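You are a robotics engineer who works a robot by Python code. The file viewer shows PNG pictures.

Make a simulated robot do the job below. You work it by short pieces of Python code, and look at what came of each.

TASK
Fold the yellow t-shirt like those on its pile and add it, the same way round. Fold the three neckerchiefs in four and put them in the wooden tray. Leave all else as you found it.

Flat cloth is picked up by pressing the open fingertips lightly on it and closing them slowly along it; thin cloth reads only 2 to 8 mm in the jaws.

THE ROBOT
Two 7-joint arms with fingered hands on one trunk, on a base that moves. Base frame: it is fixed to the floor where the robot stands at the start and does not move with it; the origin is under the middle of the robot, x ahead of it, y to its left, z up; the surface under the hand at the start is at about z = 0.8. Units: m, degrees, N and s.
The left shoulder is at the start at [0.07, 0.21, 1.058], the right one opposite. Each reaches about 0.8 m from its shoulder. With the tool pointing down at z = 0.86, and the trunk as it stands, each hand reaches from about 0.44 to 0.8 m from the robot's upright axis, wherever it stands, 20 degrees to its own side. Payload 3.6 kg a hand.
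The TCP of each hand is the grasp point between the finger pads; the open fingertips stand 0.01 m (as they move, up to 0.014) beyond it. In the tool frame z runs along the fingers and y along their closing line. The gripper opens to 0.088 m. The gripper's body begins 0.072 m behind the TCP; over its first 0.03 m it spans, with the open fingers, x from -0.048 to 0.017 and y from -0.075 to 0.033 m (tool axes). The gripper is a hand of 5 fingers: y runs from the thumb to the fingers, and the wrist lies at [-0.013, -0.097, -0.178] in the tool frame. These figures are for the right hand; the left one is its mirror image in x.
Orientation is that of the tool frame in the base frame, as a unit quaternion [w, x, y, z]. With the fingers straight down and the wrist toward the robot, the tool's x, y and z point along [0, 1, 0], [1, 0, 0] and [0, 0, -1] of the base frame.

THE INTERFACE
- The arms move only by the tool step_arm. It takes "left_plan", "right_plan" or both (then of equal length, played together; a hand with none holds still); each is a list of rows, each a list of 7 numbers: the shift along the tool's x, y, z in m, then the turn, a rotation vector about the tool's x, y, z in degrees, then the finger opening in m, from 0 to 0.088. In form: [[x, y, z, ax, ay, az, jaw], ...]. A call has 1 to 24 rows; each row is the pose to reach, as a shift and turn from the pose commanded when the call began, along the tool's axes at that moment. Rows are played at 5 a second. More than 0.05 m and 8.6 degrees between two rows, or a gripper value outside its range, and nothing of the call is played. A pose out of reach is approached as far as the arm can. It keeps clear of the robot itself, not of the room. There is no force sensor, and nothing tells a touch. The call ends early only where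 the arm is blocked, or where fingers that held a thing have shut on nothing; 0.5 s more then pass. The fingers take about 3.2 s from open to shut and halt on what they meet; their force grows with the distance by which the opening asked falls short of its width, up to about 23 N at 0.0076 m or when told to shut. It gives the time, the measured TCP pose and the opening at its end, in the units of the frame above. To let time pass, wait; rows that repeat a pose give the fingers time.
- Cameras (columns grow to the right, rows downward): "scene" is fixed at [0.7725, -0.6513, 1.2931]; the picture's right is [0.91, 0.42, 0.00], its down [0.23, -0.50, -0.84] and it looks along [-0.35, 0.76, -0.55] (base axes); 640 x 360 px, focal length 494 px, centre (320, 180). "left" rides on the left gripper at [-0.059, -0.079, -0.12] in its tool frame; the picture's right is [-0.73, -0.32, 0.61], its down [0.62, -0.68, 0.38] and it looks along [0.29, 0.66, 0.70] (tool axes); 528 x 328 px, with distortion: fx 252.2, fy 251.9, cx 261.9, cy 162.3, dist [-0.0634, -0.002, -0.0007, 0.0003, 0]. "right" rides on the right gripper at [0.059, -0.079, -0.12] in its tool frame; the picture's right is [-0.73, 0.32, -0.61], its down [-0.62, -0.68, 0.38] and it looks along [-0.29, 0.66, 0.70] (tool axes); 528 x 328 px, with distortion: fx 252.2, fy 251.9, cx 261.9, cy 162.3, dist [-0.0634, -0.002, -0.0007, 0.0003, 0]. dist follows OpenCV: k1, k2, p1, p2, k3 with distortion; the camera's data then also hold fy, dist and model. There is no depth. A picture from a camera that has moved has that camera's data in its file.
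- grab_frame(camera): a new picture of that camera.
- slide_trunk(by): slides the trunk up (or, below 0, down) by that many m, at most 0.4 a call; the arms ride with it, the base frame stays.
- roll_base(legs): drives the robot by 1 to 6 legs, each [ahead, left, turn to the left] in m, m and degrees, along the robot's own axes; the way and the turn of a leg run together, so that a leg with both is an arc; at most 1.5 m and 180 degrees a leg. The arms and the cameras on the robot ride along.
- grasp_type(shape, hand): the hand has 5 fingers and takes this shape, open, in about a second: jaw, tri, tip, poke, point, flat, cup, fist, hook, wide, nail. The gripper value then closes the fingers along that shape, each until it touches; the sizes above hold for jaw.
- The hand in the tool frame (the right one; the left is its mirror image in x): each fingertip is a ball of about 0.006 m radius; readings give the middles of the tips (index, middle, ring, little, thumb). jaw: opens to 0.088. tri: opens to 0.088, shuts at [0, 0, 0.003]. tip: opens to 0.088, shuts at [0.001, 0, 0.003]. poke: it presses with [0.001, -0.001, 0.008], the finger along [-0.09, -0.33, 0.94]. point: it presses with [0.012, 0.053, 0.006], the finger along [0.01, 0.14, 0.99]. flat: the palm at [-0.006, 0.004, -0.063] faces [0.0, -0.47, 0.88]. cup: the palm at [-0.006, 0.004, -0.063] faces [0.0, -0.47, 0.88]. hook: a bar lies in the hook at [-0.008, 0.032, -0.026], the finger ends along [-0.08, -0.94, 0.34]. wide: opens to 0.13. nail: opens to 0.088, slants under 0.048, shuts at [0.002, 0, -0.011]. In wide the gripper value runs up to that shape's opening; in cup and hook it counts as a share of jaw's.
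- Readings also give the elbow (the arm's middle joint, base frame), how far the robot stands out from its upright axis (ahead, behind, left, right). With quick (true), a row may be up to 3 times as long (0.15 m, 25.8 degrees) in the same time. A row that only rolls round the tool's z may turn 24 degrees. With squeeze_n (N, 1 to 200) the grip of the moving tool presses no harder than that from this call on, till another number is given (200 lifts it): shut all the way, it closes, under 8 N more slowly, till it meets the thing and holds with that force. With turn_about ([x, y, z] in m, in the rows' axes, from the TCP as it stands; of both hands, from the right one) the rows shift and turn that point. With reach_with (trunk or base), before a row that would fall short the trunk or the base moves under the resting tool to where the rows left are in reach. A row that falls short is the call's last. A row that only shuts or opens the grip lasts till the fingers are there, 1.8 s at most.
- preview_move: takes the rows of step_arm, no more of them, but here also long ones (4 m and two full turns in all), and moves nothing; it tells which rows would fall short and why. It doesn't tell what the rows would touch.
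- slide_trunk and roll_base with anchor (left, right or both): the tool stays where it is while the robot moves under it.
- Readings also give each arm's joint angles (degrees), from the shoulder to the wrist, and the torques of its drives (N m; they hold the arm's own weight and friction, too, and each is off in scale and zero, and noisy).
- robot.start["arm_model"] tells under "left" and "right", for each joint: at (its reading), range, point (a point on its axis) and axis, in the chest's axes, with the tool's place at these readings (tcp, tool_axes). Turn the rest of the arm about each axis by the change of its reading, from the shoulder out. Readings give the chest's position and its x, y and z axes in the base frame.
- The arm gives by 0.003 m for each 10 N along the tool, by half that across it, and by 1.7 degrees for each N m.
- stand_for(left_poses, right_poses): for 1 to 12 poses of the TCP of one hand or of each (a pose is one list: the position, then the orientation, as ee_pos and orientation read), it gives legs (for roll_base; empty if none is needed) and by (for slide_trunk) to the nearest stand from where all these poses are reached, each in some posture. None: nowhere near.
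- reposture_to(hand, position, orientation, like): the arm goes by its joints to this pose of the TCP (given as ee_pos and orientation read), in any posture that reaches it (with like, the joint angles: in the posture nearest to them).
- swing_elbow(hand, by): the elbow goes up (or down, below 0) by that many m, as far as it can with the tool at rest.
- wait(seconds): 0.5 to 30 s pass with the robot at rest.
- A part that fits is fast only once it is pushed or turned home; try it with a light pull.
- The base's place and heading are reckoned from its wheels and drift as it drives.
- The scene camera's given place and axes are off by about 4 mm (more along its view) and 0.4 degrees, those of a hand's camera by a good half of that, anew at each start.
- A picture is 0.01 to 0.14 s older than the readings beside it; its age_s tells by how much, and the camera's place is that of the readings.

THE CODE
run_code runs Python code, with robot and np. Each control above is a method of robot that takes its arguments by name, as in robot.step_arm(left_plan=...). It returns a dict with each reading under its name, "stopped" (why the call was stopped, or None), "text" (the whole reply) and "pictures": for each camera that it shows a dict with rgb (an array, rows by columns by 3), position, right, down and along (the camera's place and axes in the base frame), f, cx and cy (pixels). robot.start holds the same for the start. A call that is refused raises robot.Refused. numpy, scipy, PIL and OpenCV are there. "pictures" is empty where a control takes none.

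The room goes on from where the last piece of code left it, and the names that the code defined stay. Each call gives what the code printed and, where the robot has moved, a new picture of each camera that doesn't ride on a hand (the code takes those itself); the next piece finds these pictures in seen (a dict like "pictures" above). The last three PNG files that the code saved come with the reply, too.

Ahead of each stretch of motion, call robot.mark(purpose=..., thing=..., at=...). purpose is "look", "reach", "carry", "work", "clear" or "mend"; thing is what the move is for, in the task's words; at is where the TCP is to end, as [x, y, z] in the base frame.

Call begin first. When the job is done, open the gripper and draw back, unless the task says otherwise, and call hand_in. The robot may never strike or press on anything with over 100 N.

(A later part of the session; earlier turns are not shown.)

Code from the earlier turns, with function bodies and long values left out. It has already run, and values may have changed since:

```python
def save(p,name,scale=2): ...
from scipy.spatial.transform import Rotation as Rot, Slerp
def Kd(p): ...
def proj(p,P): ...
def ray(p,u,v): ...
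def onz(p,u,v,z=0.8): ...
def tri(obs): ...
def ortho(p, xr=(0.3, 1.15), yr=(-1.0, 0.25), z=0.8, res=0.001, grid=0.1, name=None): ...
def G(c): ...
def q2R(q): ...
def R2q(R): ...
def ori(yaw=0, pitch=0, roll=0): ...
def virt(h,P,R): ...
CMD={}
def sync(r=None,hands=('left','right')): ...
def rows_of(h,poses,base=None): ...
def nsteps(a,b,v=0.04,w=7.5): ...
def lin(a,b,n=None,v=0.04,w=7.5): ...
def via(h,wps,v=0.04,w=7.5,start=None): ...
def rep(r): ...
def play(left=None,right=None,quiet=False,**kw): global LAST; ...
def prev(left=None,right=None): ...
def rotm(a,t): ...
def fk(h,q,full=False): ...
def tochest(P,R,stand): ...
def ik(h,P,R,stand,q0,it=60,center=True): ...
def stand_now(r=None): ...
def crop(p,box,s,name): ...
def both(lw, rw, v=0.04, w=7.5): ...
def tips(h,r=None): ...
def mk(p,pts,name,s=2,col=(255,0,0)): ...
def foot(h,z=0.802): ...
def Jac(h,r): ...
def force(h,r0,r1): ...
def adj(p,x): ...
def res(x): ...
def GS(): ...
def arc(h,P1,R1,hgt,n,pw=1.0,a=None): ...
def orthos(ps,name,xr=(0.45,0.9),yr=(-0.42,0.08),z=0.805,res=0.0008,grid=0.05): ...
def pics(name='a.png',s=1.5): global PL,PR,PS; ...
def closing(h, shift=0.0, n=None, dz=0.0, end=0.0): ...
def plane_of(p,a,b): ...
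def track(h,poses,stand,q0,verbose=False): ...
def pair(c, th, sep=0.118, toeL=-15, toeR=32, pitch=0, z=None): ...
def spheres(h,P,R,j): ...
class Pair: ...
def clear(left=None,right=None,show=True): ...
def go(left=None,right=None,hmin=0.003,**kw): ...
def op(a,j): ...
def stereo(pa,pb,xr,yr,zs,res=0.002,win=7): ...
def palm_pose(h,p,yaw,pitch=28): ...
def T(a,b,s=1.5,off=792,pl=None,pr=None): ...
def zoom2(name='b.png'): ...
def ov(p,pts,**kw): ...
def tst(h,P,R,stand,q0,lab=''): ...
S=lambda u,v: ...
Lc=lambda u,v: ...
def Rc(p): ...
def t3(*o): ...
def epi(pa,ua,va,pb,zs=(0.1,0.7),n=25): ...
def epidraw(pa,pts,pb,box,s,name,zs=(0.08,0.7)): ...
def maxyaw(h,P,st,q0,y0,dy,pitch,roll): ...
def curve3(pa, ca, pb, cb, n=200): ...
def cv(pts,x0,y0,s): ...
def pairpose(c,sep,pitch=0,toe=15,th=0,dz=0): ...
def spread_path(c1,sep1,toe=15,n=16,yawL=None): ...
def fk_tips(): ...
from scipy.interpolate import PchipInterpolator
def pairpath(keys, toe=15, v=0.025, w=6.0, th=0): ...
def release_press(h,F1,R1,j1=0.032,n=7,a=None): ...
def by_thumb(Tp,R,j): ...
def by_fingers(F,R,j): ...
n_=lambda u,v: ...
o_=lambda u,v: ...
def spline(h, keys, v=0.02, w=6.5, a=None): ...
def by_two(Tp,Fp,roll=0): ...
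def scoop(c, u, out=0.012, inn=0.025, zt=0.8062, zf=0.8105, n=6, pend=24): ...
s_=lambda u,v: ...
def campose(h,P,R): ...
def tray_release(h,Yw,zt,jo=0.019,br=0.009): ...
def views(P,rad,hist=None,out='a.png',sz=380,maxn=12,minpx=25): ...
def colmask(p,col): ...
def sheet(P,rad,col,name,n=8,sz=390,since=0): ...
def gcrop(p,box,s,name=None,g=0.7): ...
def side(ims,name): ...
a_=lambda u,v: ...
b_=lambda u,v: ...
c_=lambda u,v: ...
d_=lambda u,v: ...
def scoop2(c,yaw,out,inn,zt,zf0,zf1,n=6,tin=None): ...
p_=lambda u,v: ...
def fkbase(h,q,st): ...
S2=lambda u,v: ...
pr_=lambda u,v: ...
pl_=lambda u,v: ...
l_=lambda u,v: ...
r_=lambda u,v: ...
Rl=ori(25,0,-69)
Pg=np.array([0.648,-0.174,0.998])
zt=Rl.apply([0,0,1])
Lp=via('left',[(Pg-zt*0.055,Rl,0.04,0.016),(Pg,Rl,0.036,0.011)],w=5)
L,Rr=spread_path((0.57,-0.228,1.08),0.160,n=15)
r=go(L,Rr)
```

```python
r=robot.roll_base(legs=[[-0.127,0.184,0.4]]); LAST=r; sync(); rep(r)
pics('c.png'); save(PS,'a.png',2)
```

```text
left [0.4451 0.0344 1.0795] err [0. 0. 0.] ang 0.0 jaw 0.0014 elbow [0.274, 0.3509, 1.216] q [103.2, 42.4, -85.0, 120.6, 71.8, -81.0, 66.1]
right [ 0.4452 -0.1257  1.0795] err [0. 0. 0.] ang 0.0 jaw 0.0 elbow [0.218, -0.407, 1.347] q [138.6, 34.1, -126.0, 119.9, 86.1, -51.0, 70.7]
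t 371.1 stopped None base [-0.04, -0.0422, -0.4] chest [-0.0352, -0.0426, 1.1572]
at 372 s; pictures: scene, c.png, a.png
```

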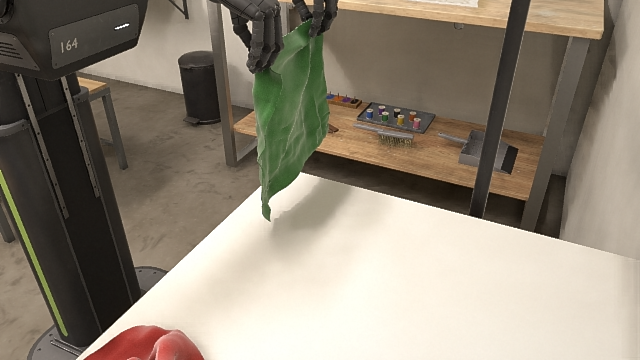

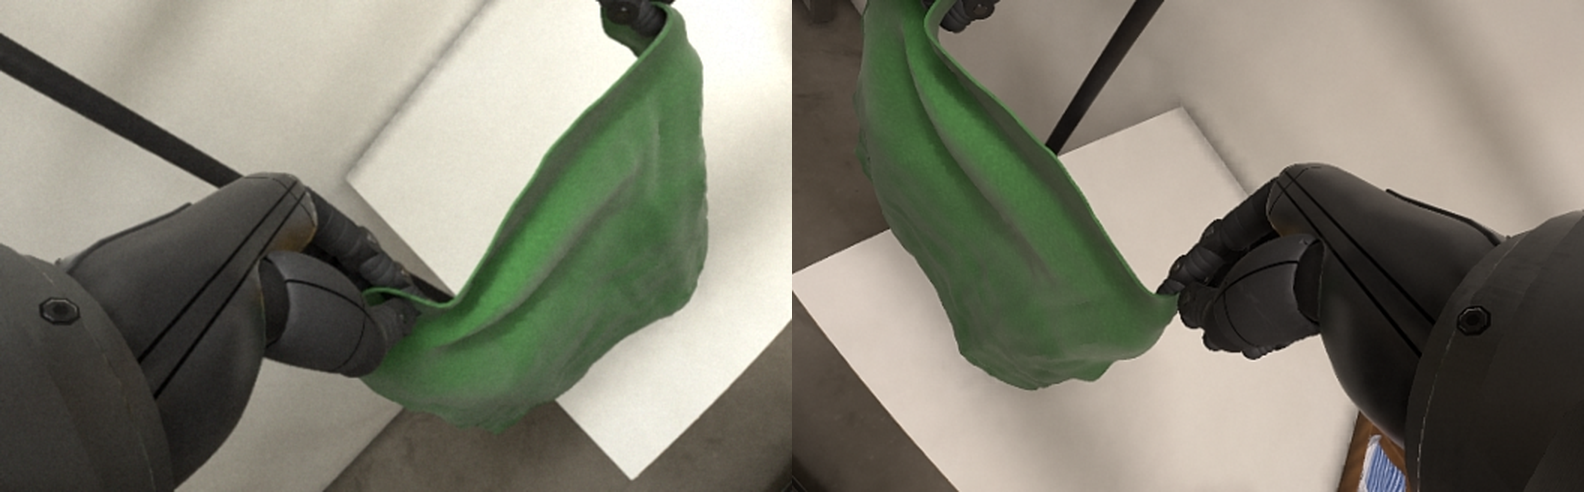

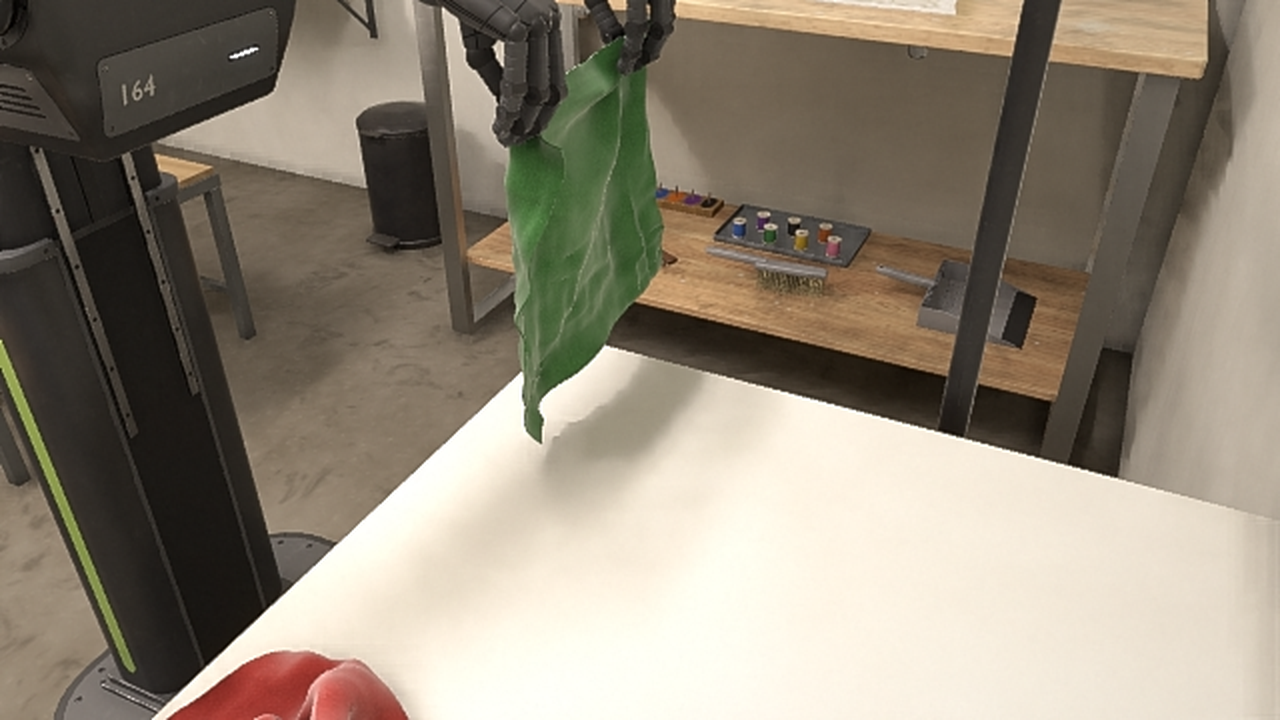

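```python
pics('c.png')
print('C',t3(S2(541,442),pr_(1100,378)),t3(S2(541,442),pl_(697,292)))
print('D',t3(S2(662,262),pl_(497,432)),t3(S2(662,262),pr_(862,165)),t3(pl_(497,432),pr_(862,165)))
print('corner',onz(PL,632/1.5,480/1.5),onz(PR,1/1.5,287/1.5),'edge',onz(PL,557/1.5,403/1.5),onz(PR,(1060-792)/1.5,155/1.5))
print('dogear',t3(S2(562,150),pl_(637,56)))
side([gcrop(PS,(235,10,350,235),4),gcrop(PL,(230,0,490,310),2.9)],'a.png'); gcrop(PR,(30,0,290,280),3.2,'b.png')
```

```text
C (array([ 0.4884, -0.1768,  0.8729]), 0.0051) (array([ 0.4291, -0.0983,  0.7973]), 0.0045)
D (array([0.4514, 0.1007, 0.8763]), 0.0019) (array([0.4563, 0.084 , 0.8832]), 0.0045) (array([0.4743, 0.1225, 0.8029]), 0.003)
corner [0.36631535 0.06001548 0.8       ] [0.37404397 0.04841848 0.8       ] edge [0.44980024 0.05857015 0.8       ] [0.67810176 0.04865136 0.8       ]
dogear (array([ 0.4623, -0.1118,  1.0573]), 0.0077)
at 374 s; pictures: c.png, a.png, b.png
```

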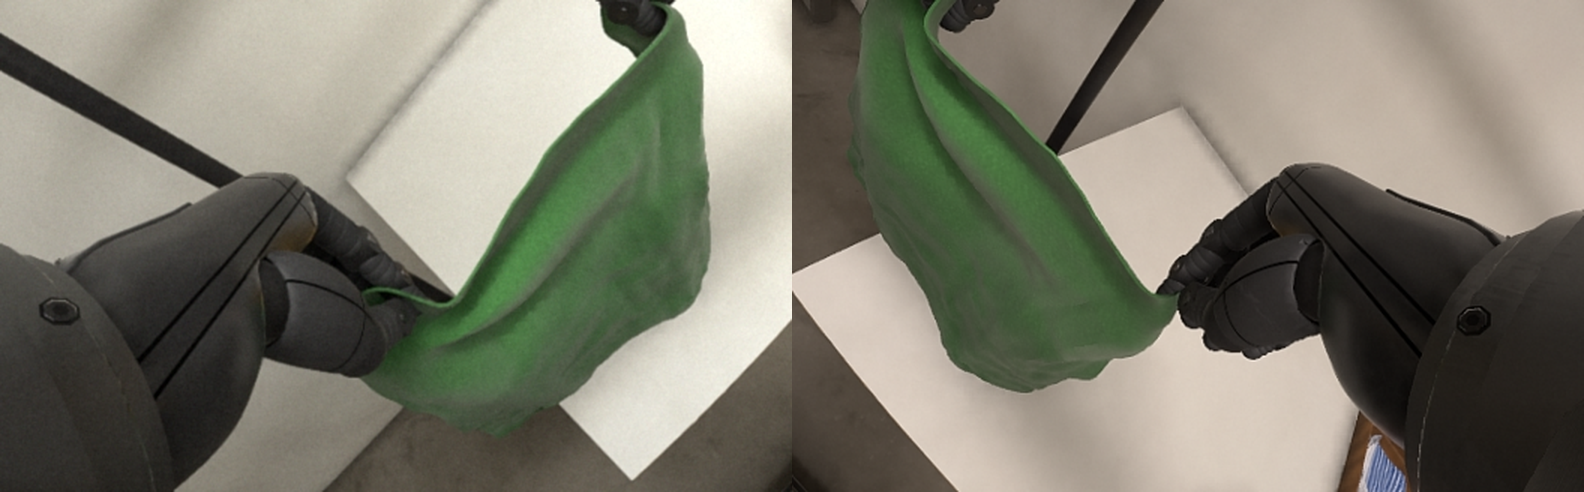

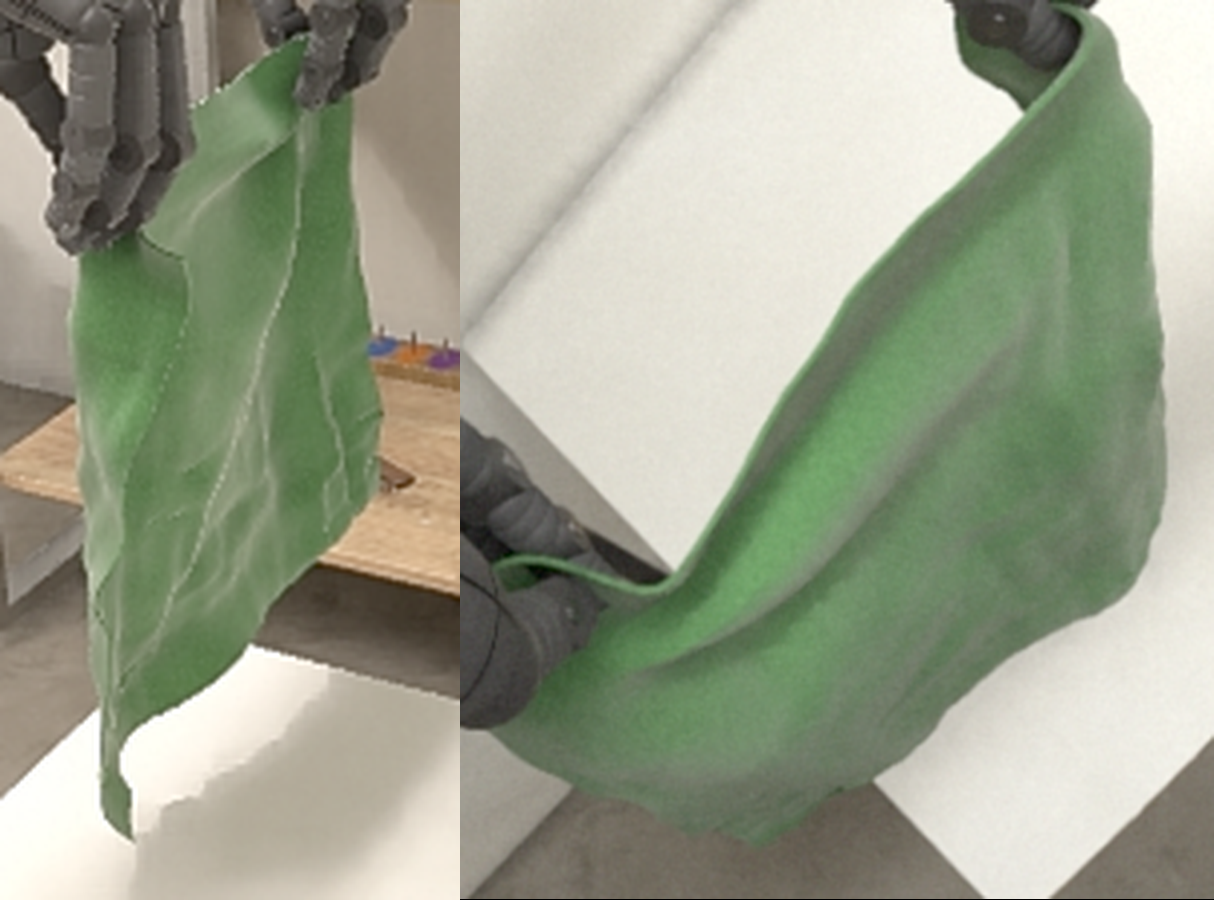

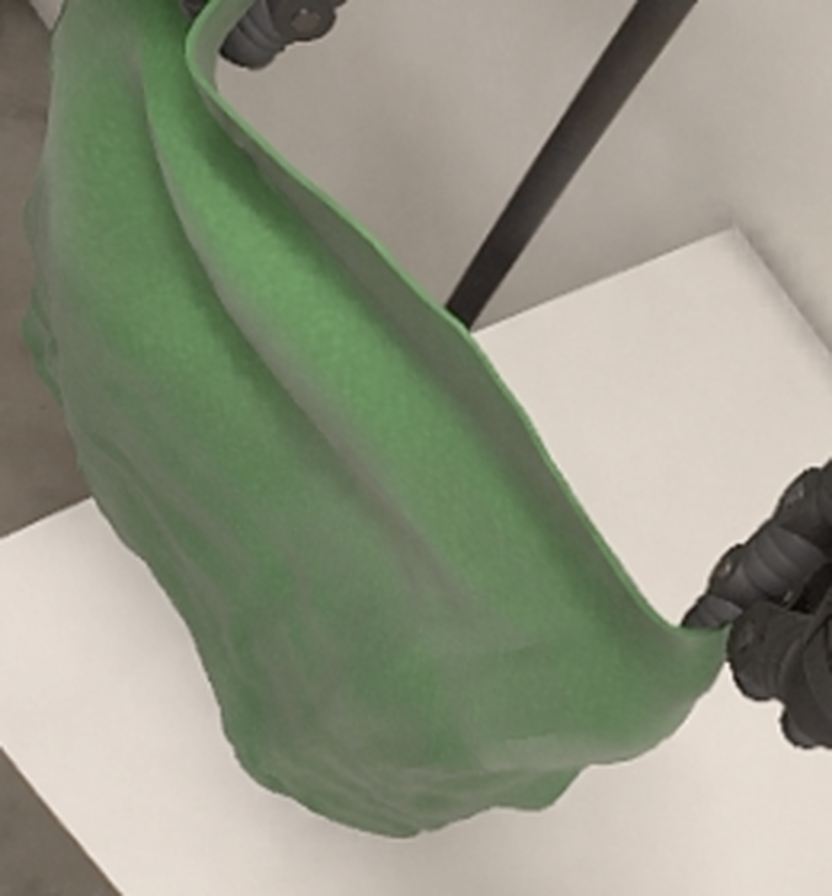

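```python
def pairpath2(keys,toe=15,v=0.022,w=6.0):
    # keys: (xR,zR,dxL,dzL,yL,yR,pitch)
    (Pa,Ra,_),(Pb,Rb,_)=CMD['left'],CMD['right']; za=Ra.apply([0,0,1]); p0=np.degrees(np.arctan2(za[0],-za[2]))
    K=np.array([[Pb[0],Pb[2],Pa[0]-Pb[0],Pa[2]-Pb[2],Pa[1],Pb[1],p0]]+[list(k) for k in keys])
    d=np.maximum(np.maximum(np.linalg.norm(np.diff(K[:,:2],axis=0),axis=1),np.linalg.norm(np.diff(K[:,:2]+K[:,2:4],axis=0),axis=1))/v,np.abs(np.diff(K[:,6]))/w); d=np.maximum(d,0.3); s=np.concatenate([[0],np.cumsum(d)])
    f=PchipInterpolator(s,K,axis=0); n=int(np.ceil(s[-1]))+1; L=[];Rr=[]
    for t in np.arange(1,n+1)/n:
        k=f((0.65*t+0.35*(1-np.cos(np.pi*t))/2)*s[-1]); Rp_=Rot.from_euler('y',-k[6],degrees=True)
        L.append((np.array([k[0]+k[2],k[4],k[1]+k[3]]),Rp_*ori(-toe),0.0)); Rr.append((np.array([k[0],k[5],k[1]]),Rp_*ori(toe),0.0))
    return L,Rr
robot.mark(purpose='work',thing='green neckerchief',at=[0.645,-0.04,0.87])
yL,yR=0.041,-0.123
L,Rr=pairpath2([(0.445,1.076,0,-0.022,yL,yR,0),(0.46,1.052,0,-0.022,yL,yR,0),(0.50,1.005,-0.003,-0.022,yL,yR,0),(0.565,0.93,-0.006,-0.02,yL,yR,0),(0.615,0.89,-0.008,-0.018,yL,yR,0),(0.652,0.875,-0.01,-0.016,yL,yR,0)],v=0.02)
r=go(L,Rr); pics('c.png'); save(PS,'b.png',2); ortho(PS,(0.36,0.70),(-0.24,0.14),0.803,0.0005,0.05,'a.png')
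```

```text
clear: hands 0.038 (row 0) poles 0.043 (row 16) wall 0.277
left [0.6423 0.0414 0.8592] err [0.3 0.4 0.2] ang 0.3 jaw 0.0014 elbow [0.327, 0.253, 1.12] q [84.1, 21.9, -103.2, 65.2, 65.7, -43.2, 43.7]
right [ 0.6528 -0.1229  0.8747] err [ 0.8  0.1 -0.3] ang 0.2 jaw 0.0 elbow [0.332, -0.314, 1.159] q [93.0, 15.7, -118.9, 60.6, 80.8, -35.8, 42.6]
t 378.4 stopped None base [-0.04, -0.0422, -0.4] chest [-0.0338, -0.0425, 1.1571]
at 379 s; pictures: scene, c.png, b.png, a.png
```

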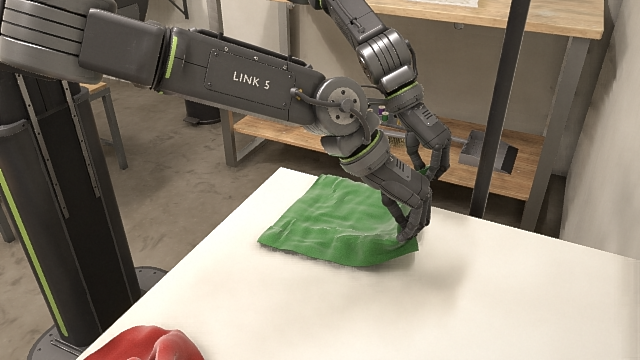

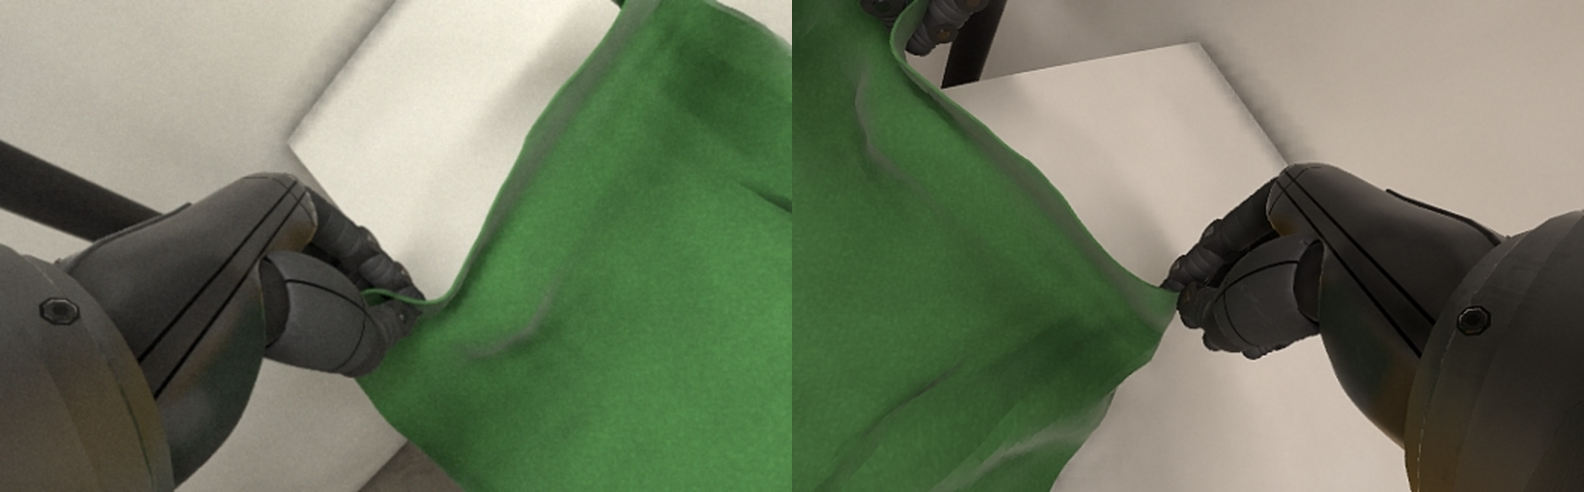

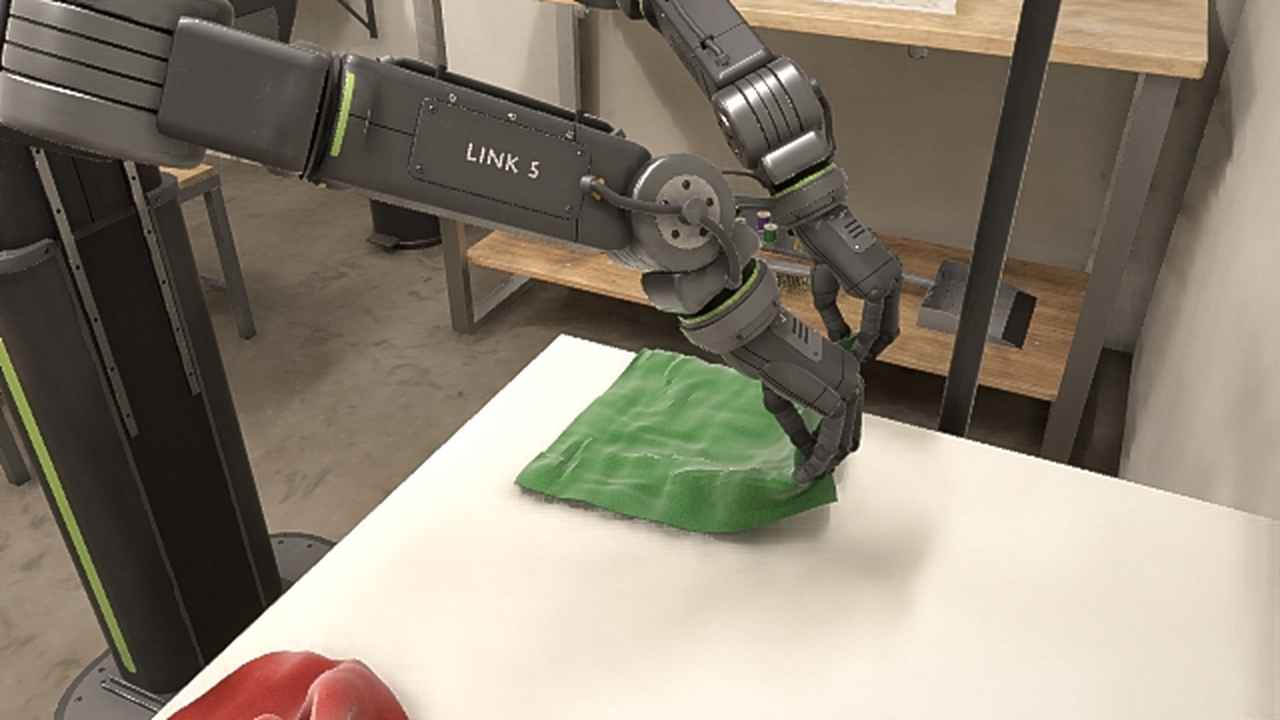

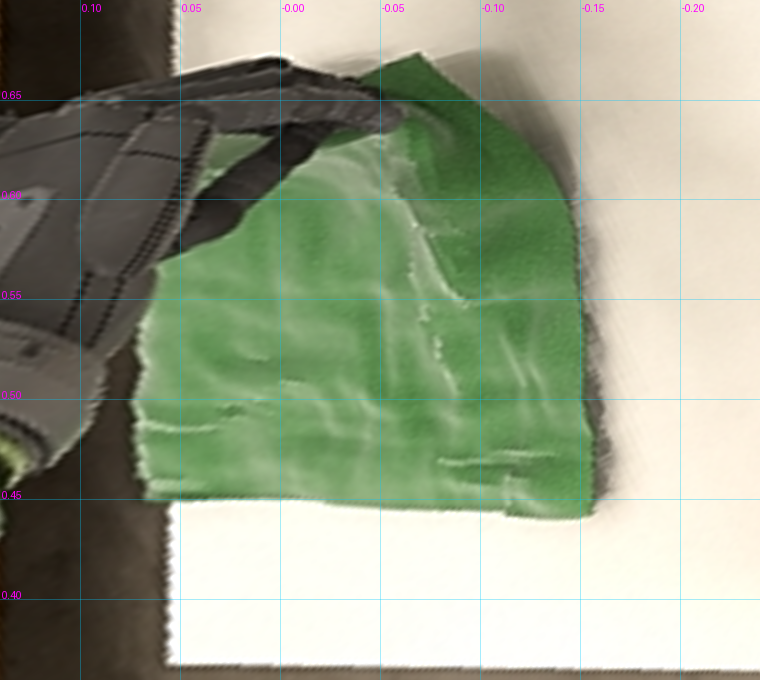

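```python
robot.mark(purpose='work',thing='green neckerchief',at=[0.455,-0.04,0.817])
L,Rr=pairpath2([(0.615,0.902,-0.006,-0.019,yL,yR,8),(0.565,0.91,0.002,-0.02,yL,yR,17),(0.51,0.888,0.012,-0.016,yL,yR,26),(0.472,0.85,0.02,-0.007,yL,yR,30)],v=0.02)
r=go(L,Rr); pics('c.png'); gcrop(PS,(230,140,400,290),6,'b.png'); orthos([PS,PL,PR],'a.png',(0.38,0.62),(-0.22,0.12),0.805,0.0007,0.05)
```

```text
clear: hands 0.040 (row 0) poles 0.053 (row 0) wall 0.289
left [0.4919 0.0419 0.8428] err [-0.1  0.9 -0.2] ang 0.2 jaw 0.001 elbow [0.266, 0.345, 1.063] q [69.7, 40.8, -107.5, 116.4, -10.5, -67.9, 94.2]
right [ 0.4727 -0.1219  0.8499] err [ 0.7  1.1 -0.1] ang 0.1 jaw 0.0 elbow [0.287, -0.414, 1.103] q [81.4, 35.6, -121.5, 119.9, -8.3, -73.3, 104.3]
t 382.3 stopped None base [-0.04, -0.0422, -0.4] chest [-0.0352, -0.0425, 1.1573]
at 382 s; pictures: scene, c.png, b.png, a.png
```

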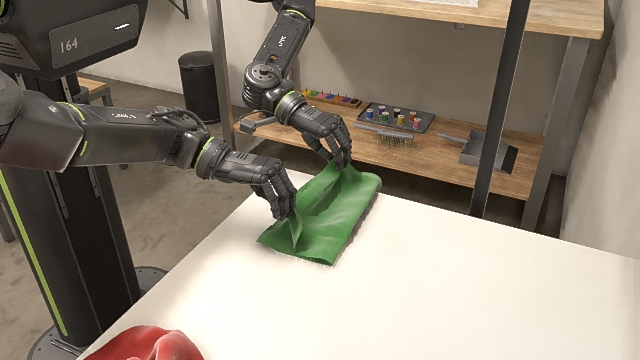

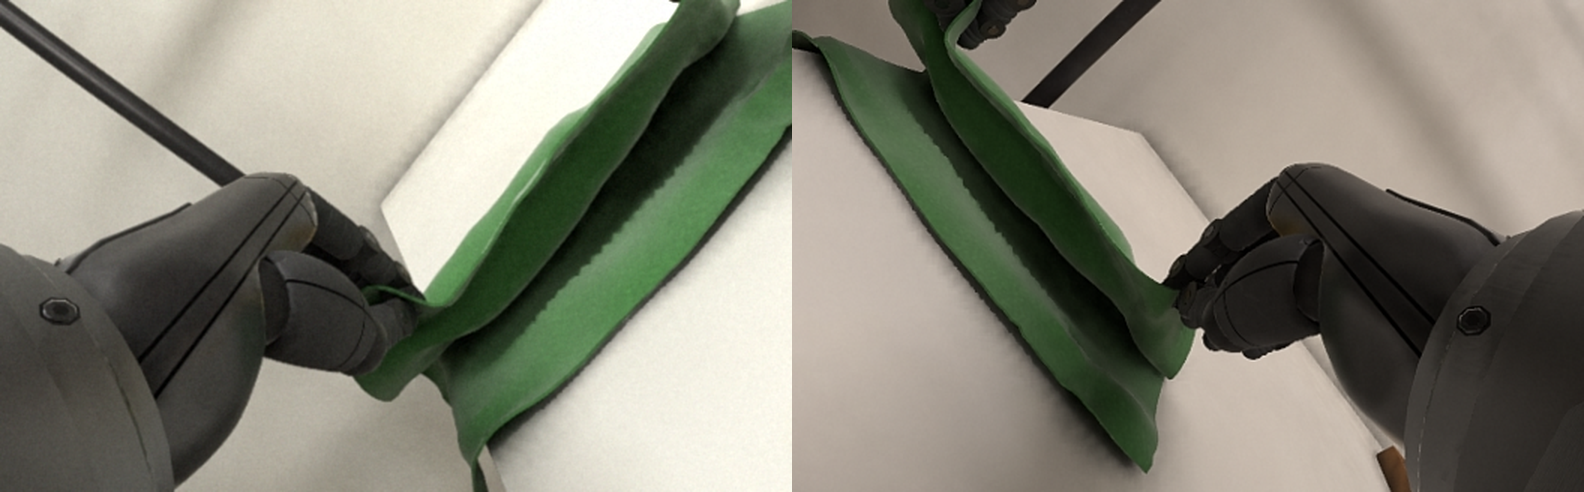

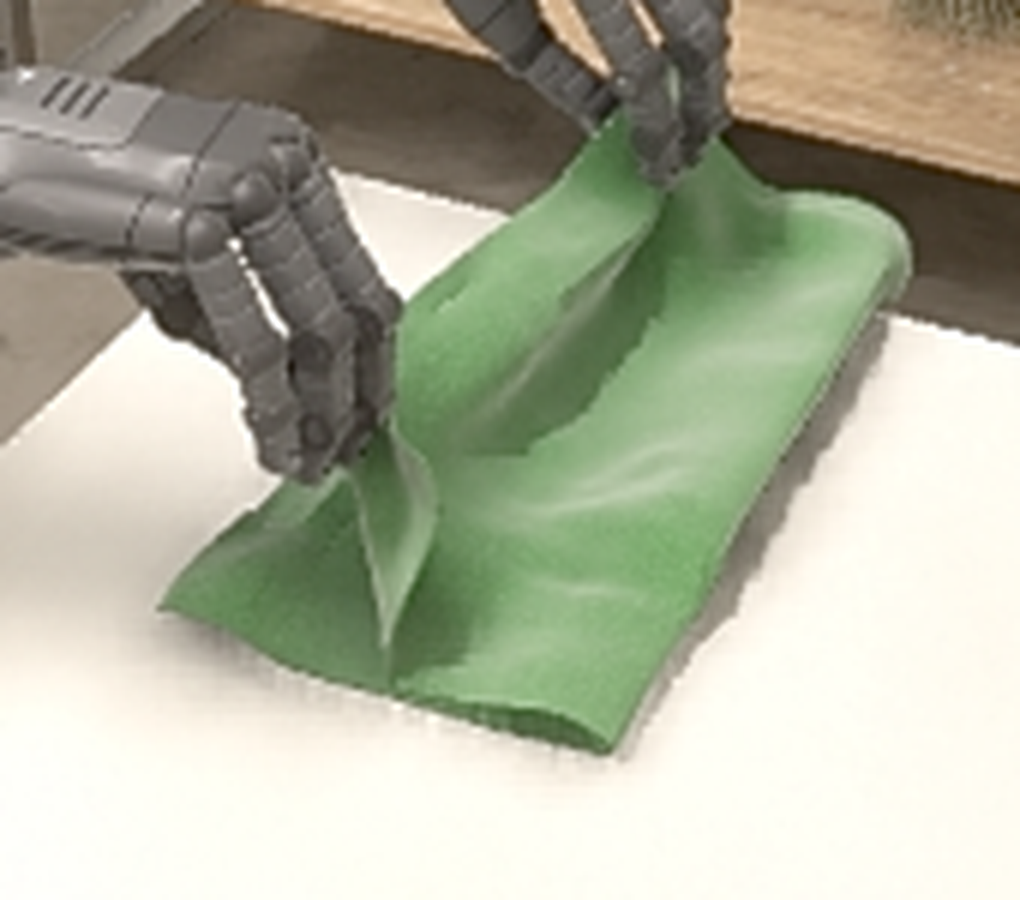

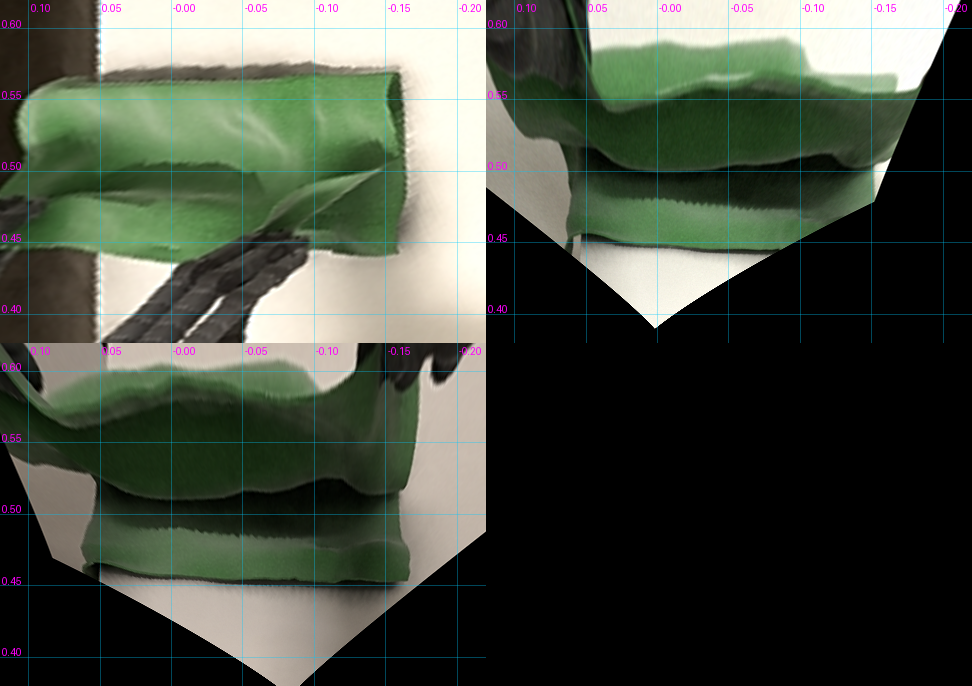

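```python
L,Rr=pairpath2([(0.453,0.834,0.02,-0.002,yL,yR,28),(0.447,0.8215,0.022,0,yL,yR,24)],v=0.012)
def release2(h,a,toe,zf=0.815,j1=0.03,n=6,dx=0.0):
    P0,R0_,j0=a; F0=P0+R0_.apply([0,0.006,0.0035]); R1=ori(toe,-5); rv=(R0_.inv()*R1).as_rotvec(); o=[]
    for t in np.arange(1,n+1)/n:
        R=R0_*Rot.from_rotvec(rv*min(1,t*1.7)); j=j1*t; F=F0+np.array([dx,0,zf-F0[2]])*t; o.append(by_fingers(F,R,j))
    return o
L+=release2('left',L[-1],-15,dx=-0.003); Rr+=release2('right',Rr[-1],15,dx=0.0)
print([round((p+R.apply([0,-j/2-0.0065,0.003]))[2],4) for p,R,j in Rr])
r=go(L,Rr); pics('c.png'); gcrop(PS,(230,140,400,290),6,'b.png'); orthos([PS,PL,PR],'a.png',(0.38,0.62),(-0.22,0.12),0.805,0.0007,0.05)
```

```text
[np.float64(0.8409), np.float64(0.8356), np.float64(0.8291), np.float64(0.8221), np.float64(0.8162), np.float64(0.8156), np.float64(0.8164), np.float64(0.8187), np.float64(0.8202), np.float64(0.8197), np.float64(0.8192)]
clear: hands 0.039 (row 7) poles 0.209 (row 0) wall 0.461
left [0.4536 0.0457 0.8204] err [0.8 0.9 0.1] ang 0.1 jaw 0.029 elbow [0.284, 0.339, 1.106] q [80.0, 39.5, -106.7, 111.6, 40.8, -59.6, 75.3]
right [ 0.4347 -0.1258  0.8203] err [ 0.9  1.  -0. ] ang 0.2 jaw 0.029 elbow [0.291, -0.416, 1.133] q [87.3, 36.2, -116.3, 114.6, 40.0, -57.1, 84.0]
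t 384.8 stopped None base [-0.04, -0.0422, -0.4] chest [-0.0351, -0.0426, 1.1582]
at 385 s; pictures: scene, c.png, b.png, a.png
```

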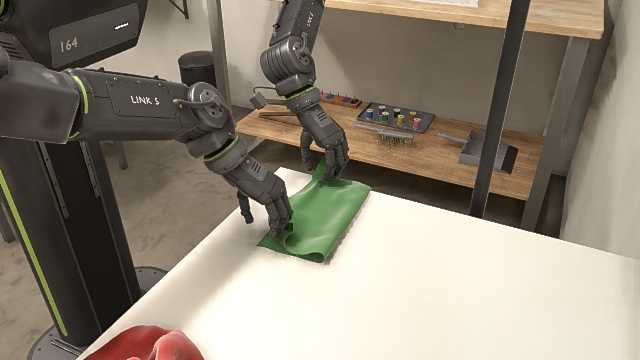

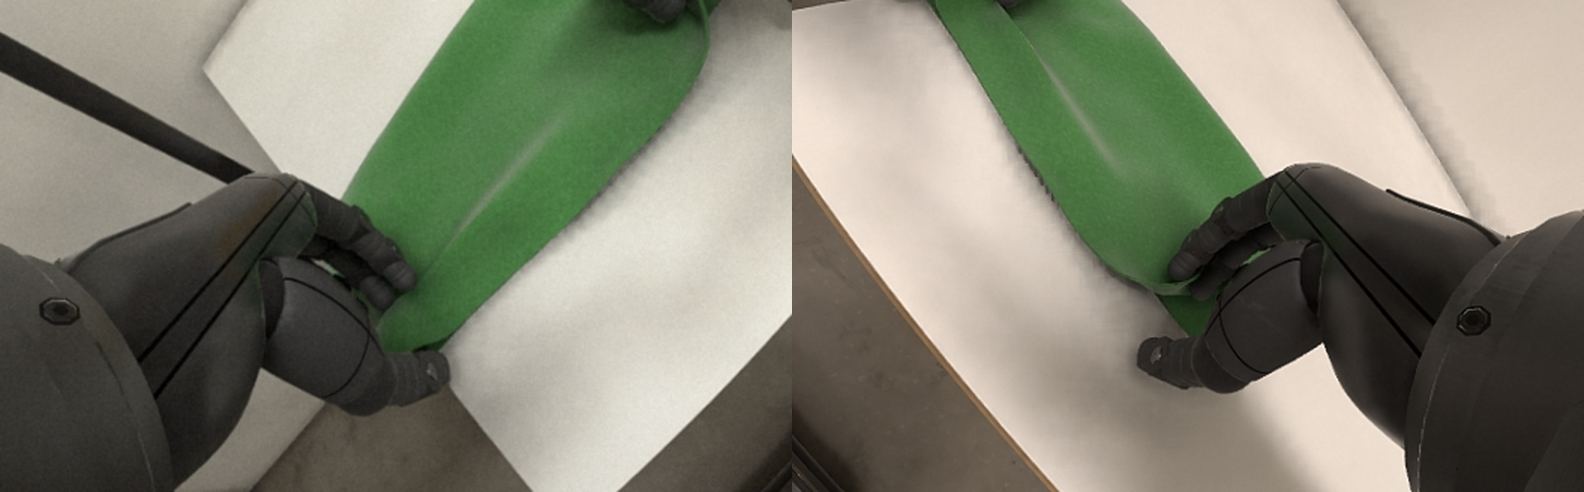

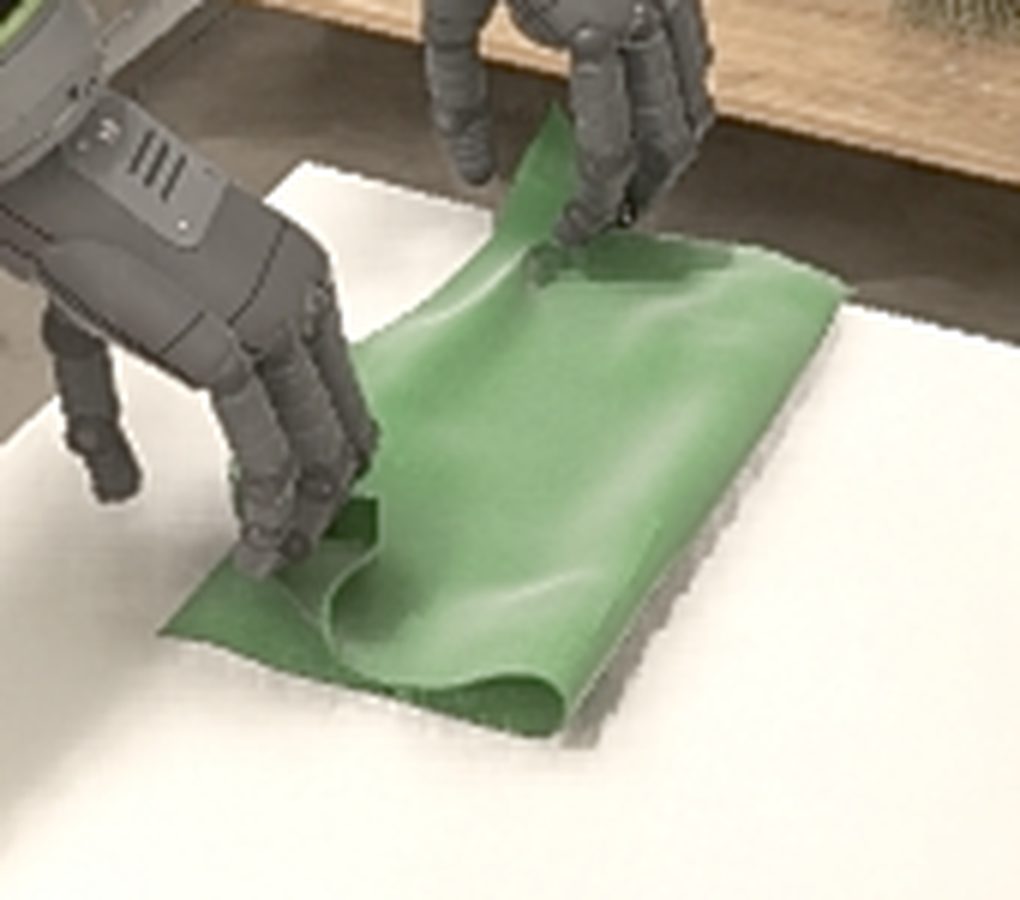

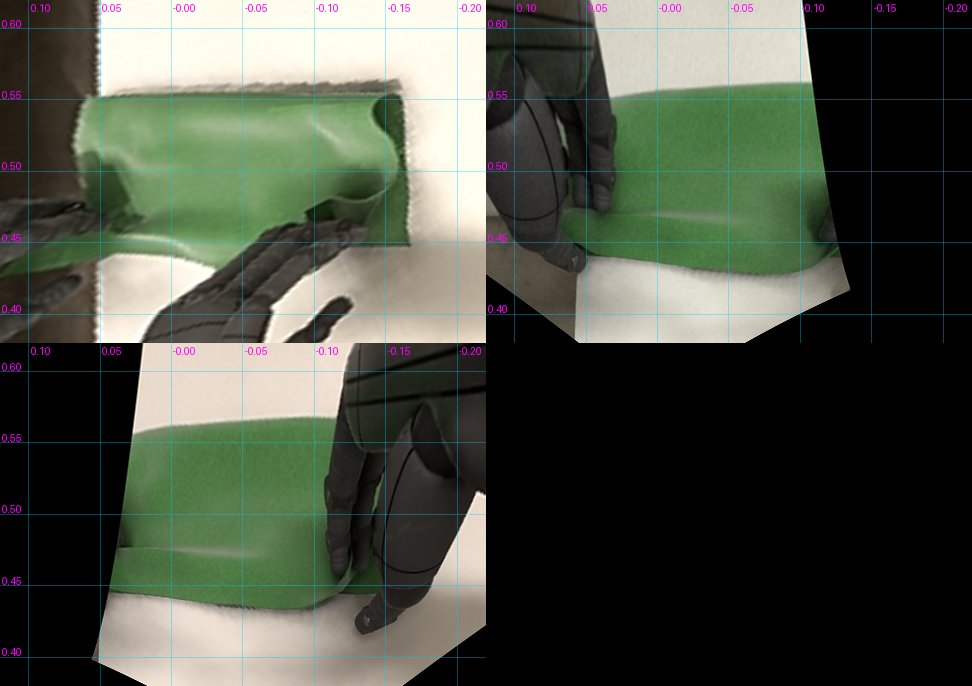

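```python
pl,pr=CMD['left'][0],CMD['right'][0]
L,Rr=both([(pl+[-0.012,0.002,0.0],ori(-15,-8),0.036,0.007),(pl+[-0.036,0.008,0.0],ori(-15,-8),0.036,0.009),(pl+[-0.03,0.01,0.045],ori(-20,-5),0.04,0.02)],
          [(pr+[-0.010,-0.002,0.004],ori(15,-8),0.034),(pr+[-0.022,-0.006,0.016],ori(15,-8),0.034),(pr+[0.02,0.0,0.052],ori(20,-8),0.034)])
r=go(L,Rr); pics('c.png'); gcrop(PS,(230,140,400,290),6,'b.png'); orthos([PS,PL,PR],'a.png',(0.38,0.62),(-0.22,0.12),0.805,0.0007,0.05)
```

```text
clear: hands 0.041 (row 1) poles 0.215 (row 0) wall 0.459
left [0.4233 0.0557 0.8654] err [0.5 0.9 0.1] ang 0.1 jaw 0.0399 elbow [0.267, 0.366, 1.131] q [85.4, 45.8, -105.9, 122.3, 45.4, -61.6, 70.8]
right [ 0.4541 -0.1254  0.8728] err [0.3 1.4 0.5] ang 0.2 jaw 0.0339 elbow [0.292, -0.415, 1.173] q [96.0, 36.2, -114.9, 112.3, 56.9, -54.8, 69.6]
t 386.9 stopped None base [-0.04, -0.0422, -0.4] chest [-0.035, -0.0423, 1.1572]
at 387 s; pictures: scene, c.png, b.png, a.png
```

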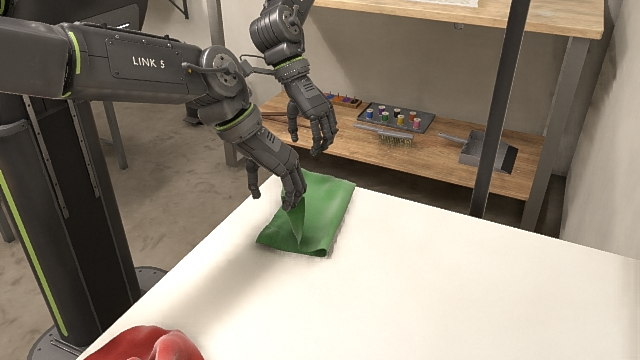

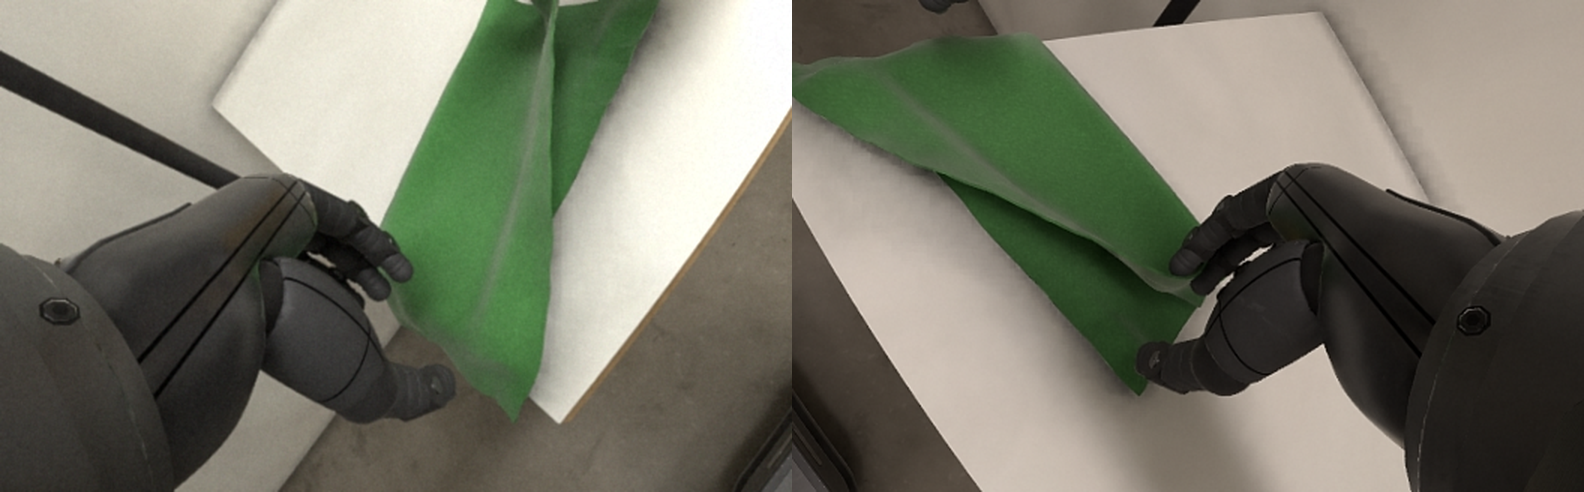

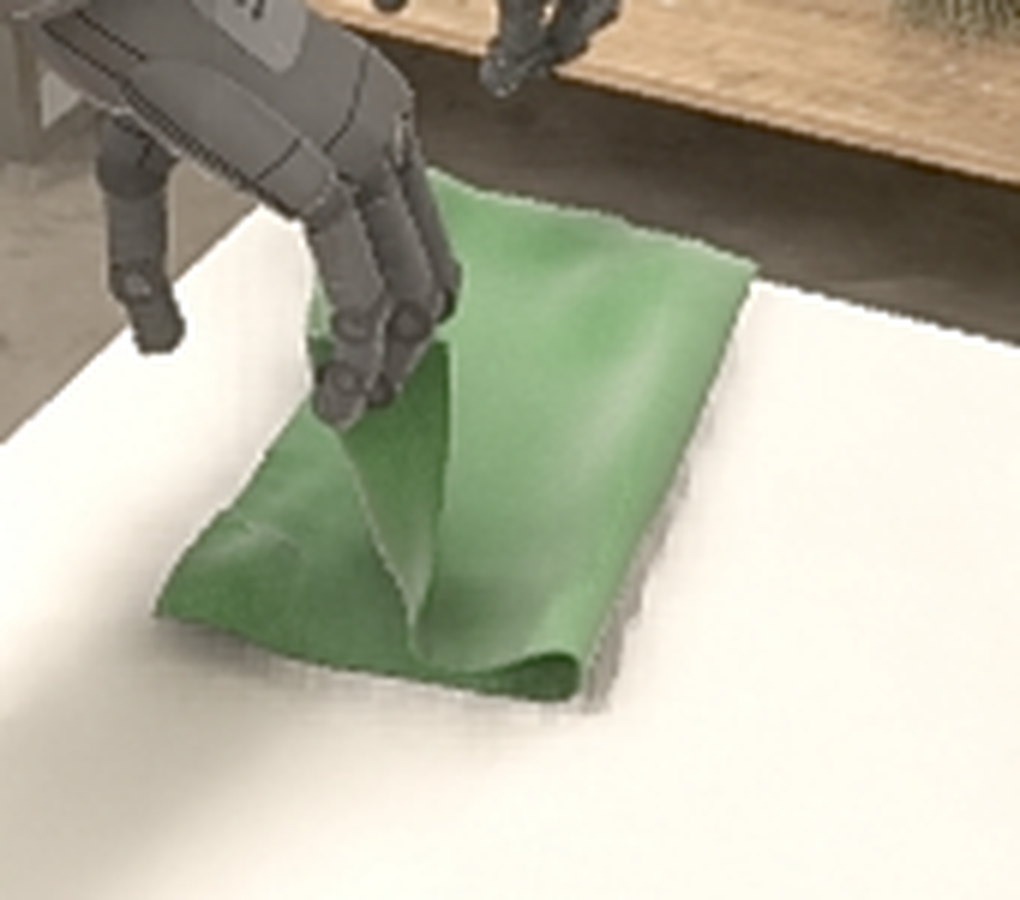

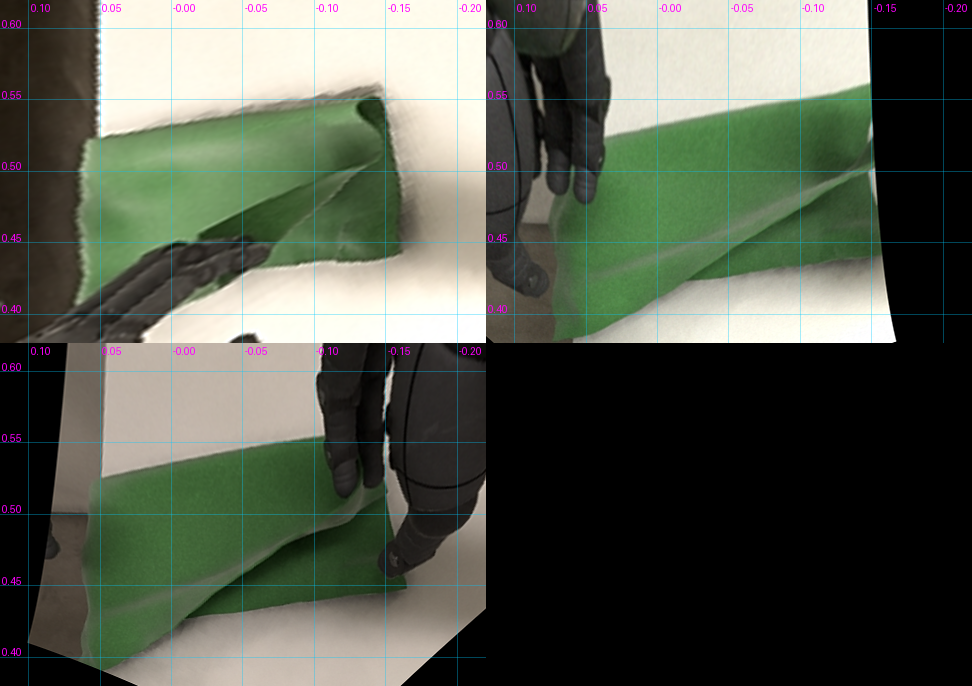

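```python
side([gcrop(PL,(240,150,400,300),5),gcrop(PR,(0,0,150,150),5)],'a.png'); side([gcrop(PR,(200,130,330,280),5),gcrop(PL,(300,0,460,150),5)],'b.png')
print('top-left corner',t3(pl_(515,420),pr_(793,85)),onz(PL,515/1.5,420/1.5,0.802))
print('hem',onz(PL,553/1.5,215/1.5,0.804),onz(PR,(937-792)/1.5,175/1.5,0.804),onz(PR,(1142-792)/1.5,395/1.5,0.804),onz(PS,230+155/6,140+612/6,0.804))
print('table corner',onz(PL,561/1.5,422/1.5))
```

```text
top-left corner (array([0.3944, 0.0849, 0.7596]), 0.0032) [0.38203813 0.07292634 0.802     ]
hem [ 0.42448913 -0.02145879  0.804     ] [ 0.42732822 -0.01078015  0.804     ] [ 0.45070564 -0.16609314  0.804     ] [ 0.44346924 -0.15925249  0.804     ]
table corner [0.36638894 0.059756   0.8       ]
at 387 s; pictures: a.png, b.png
```

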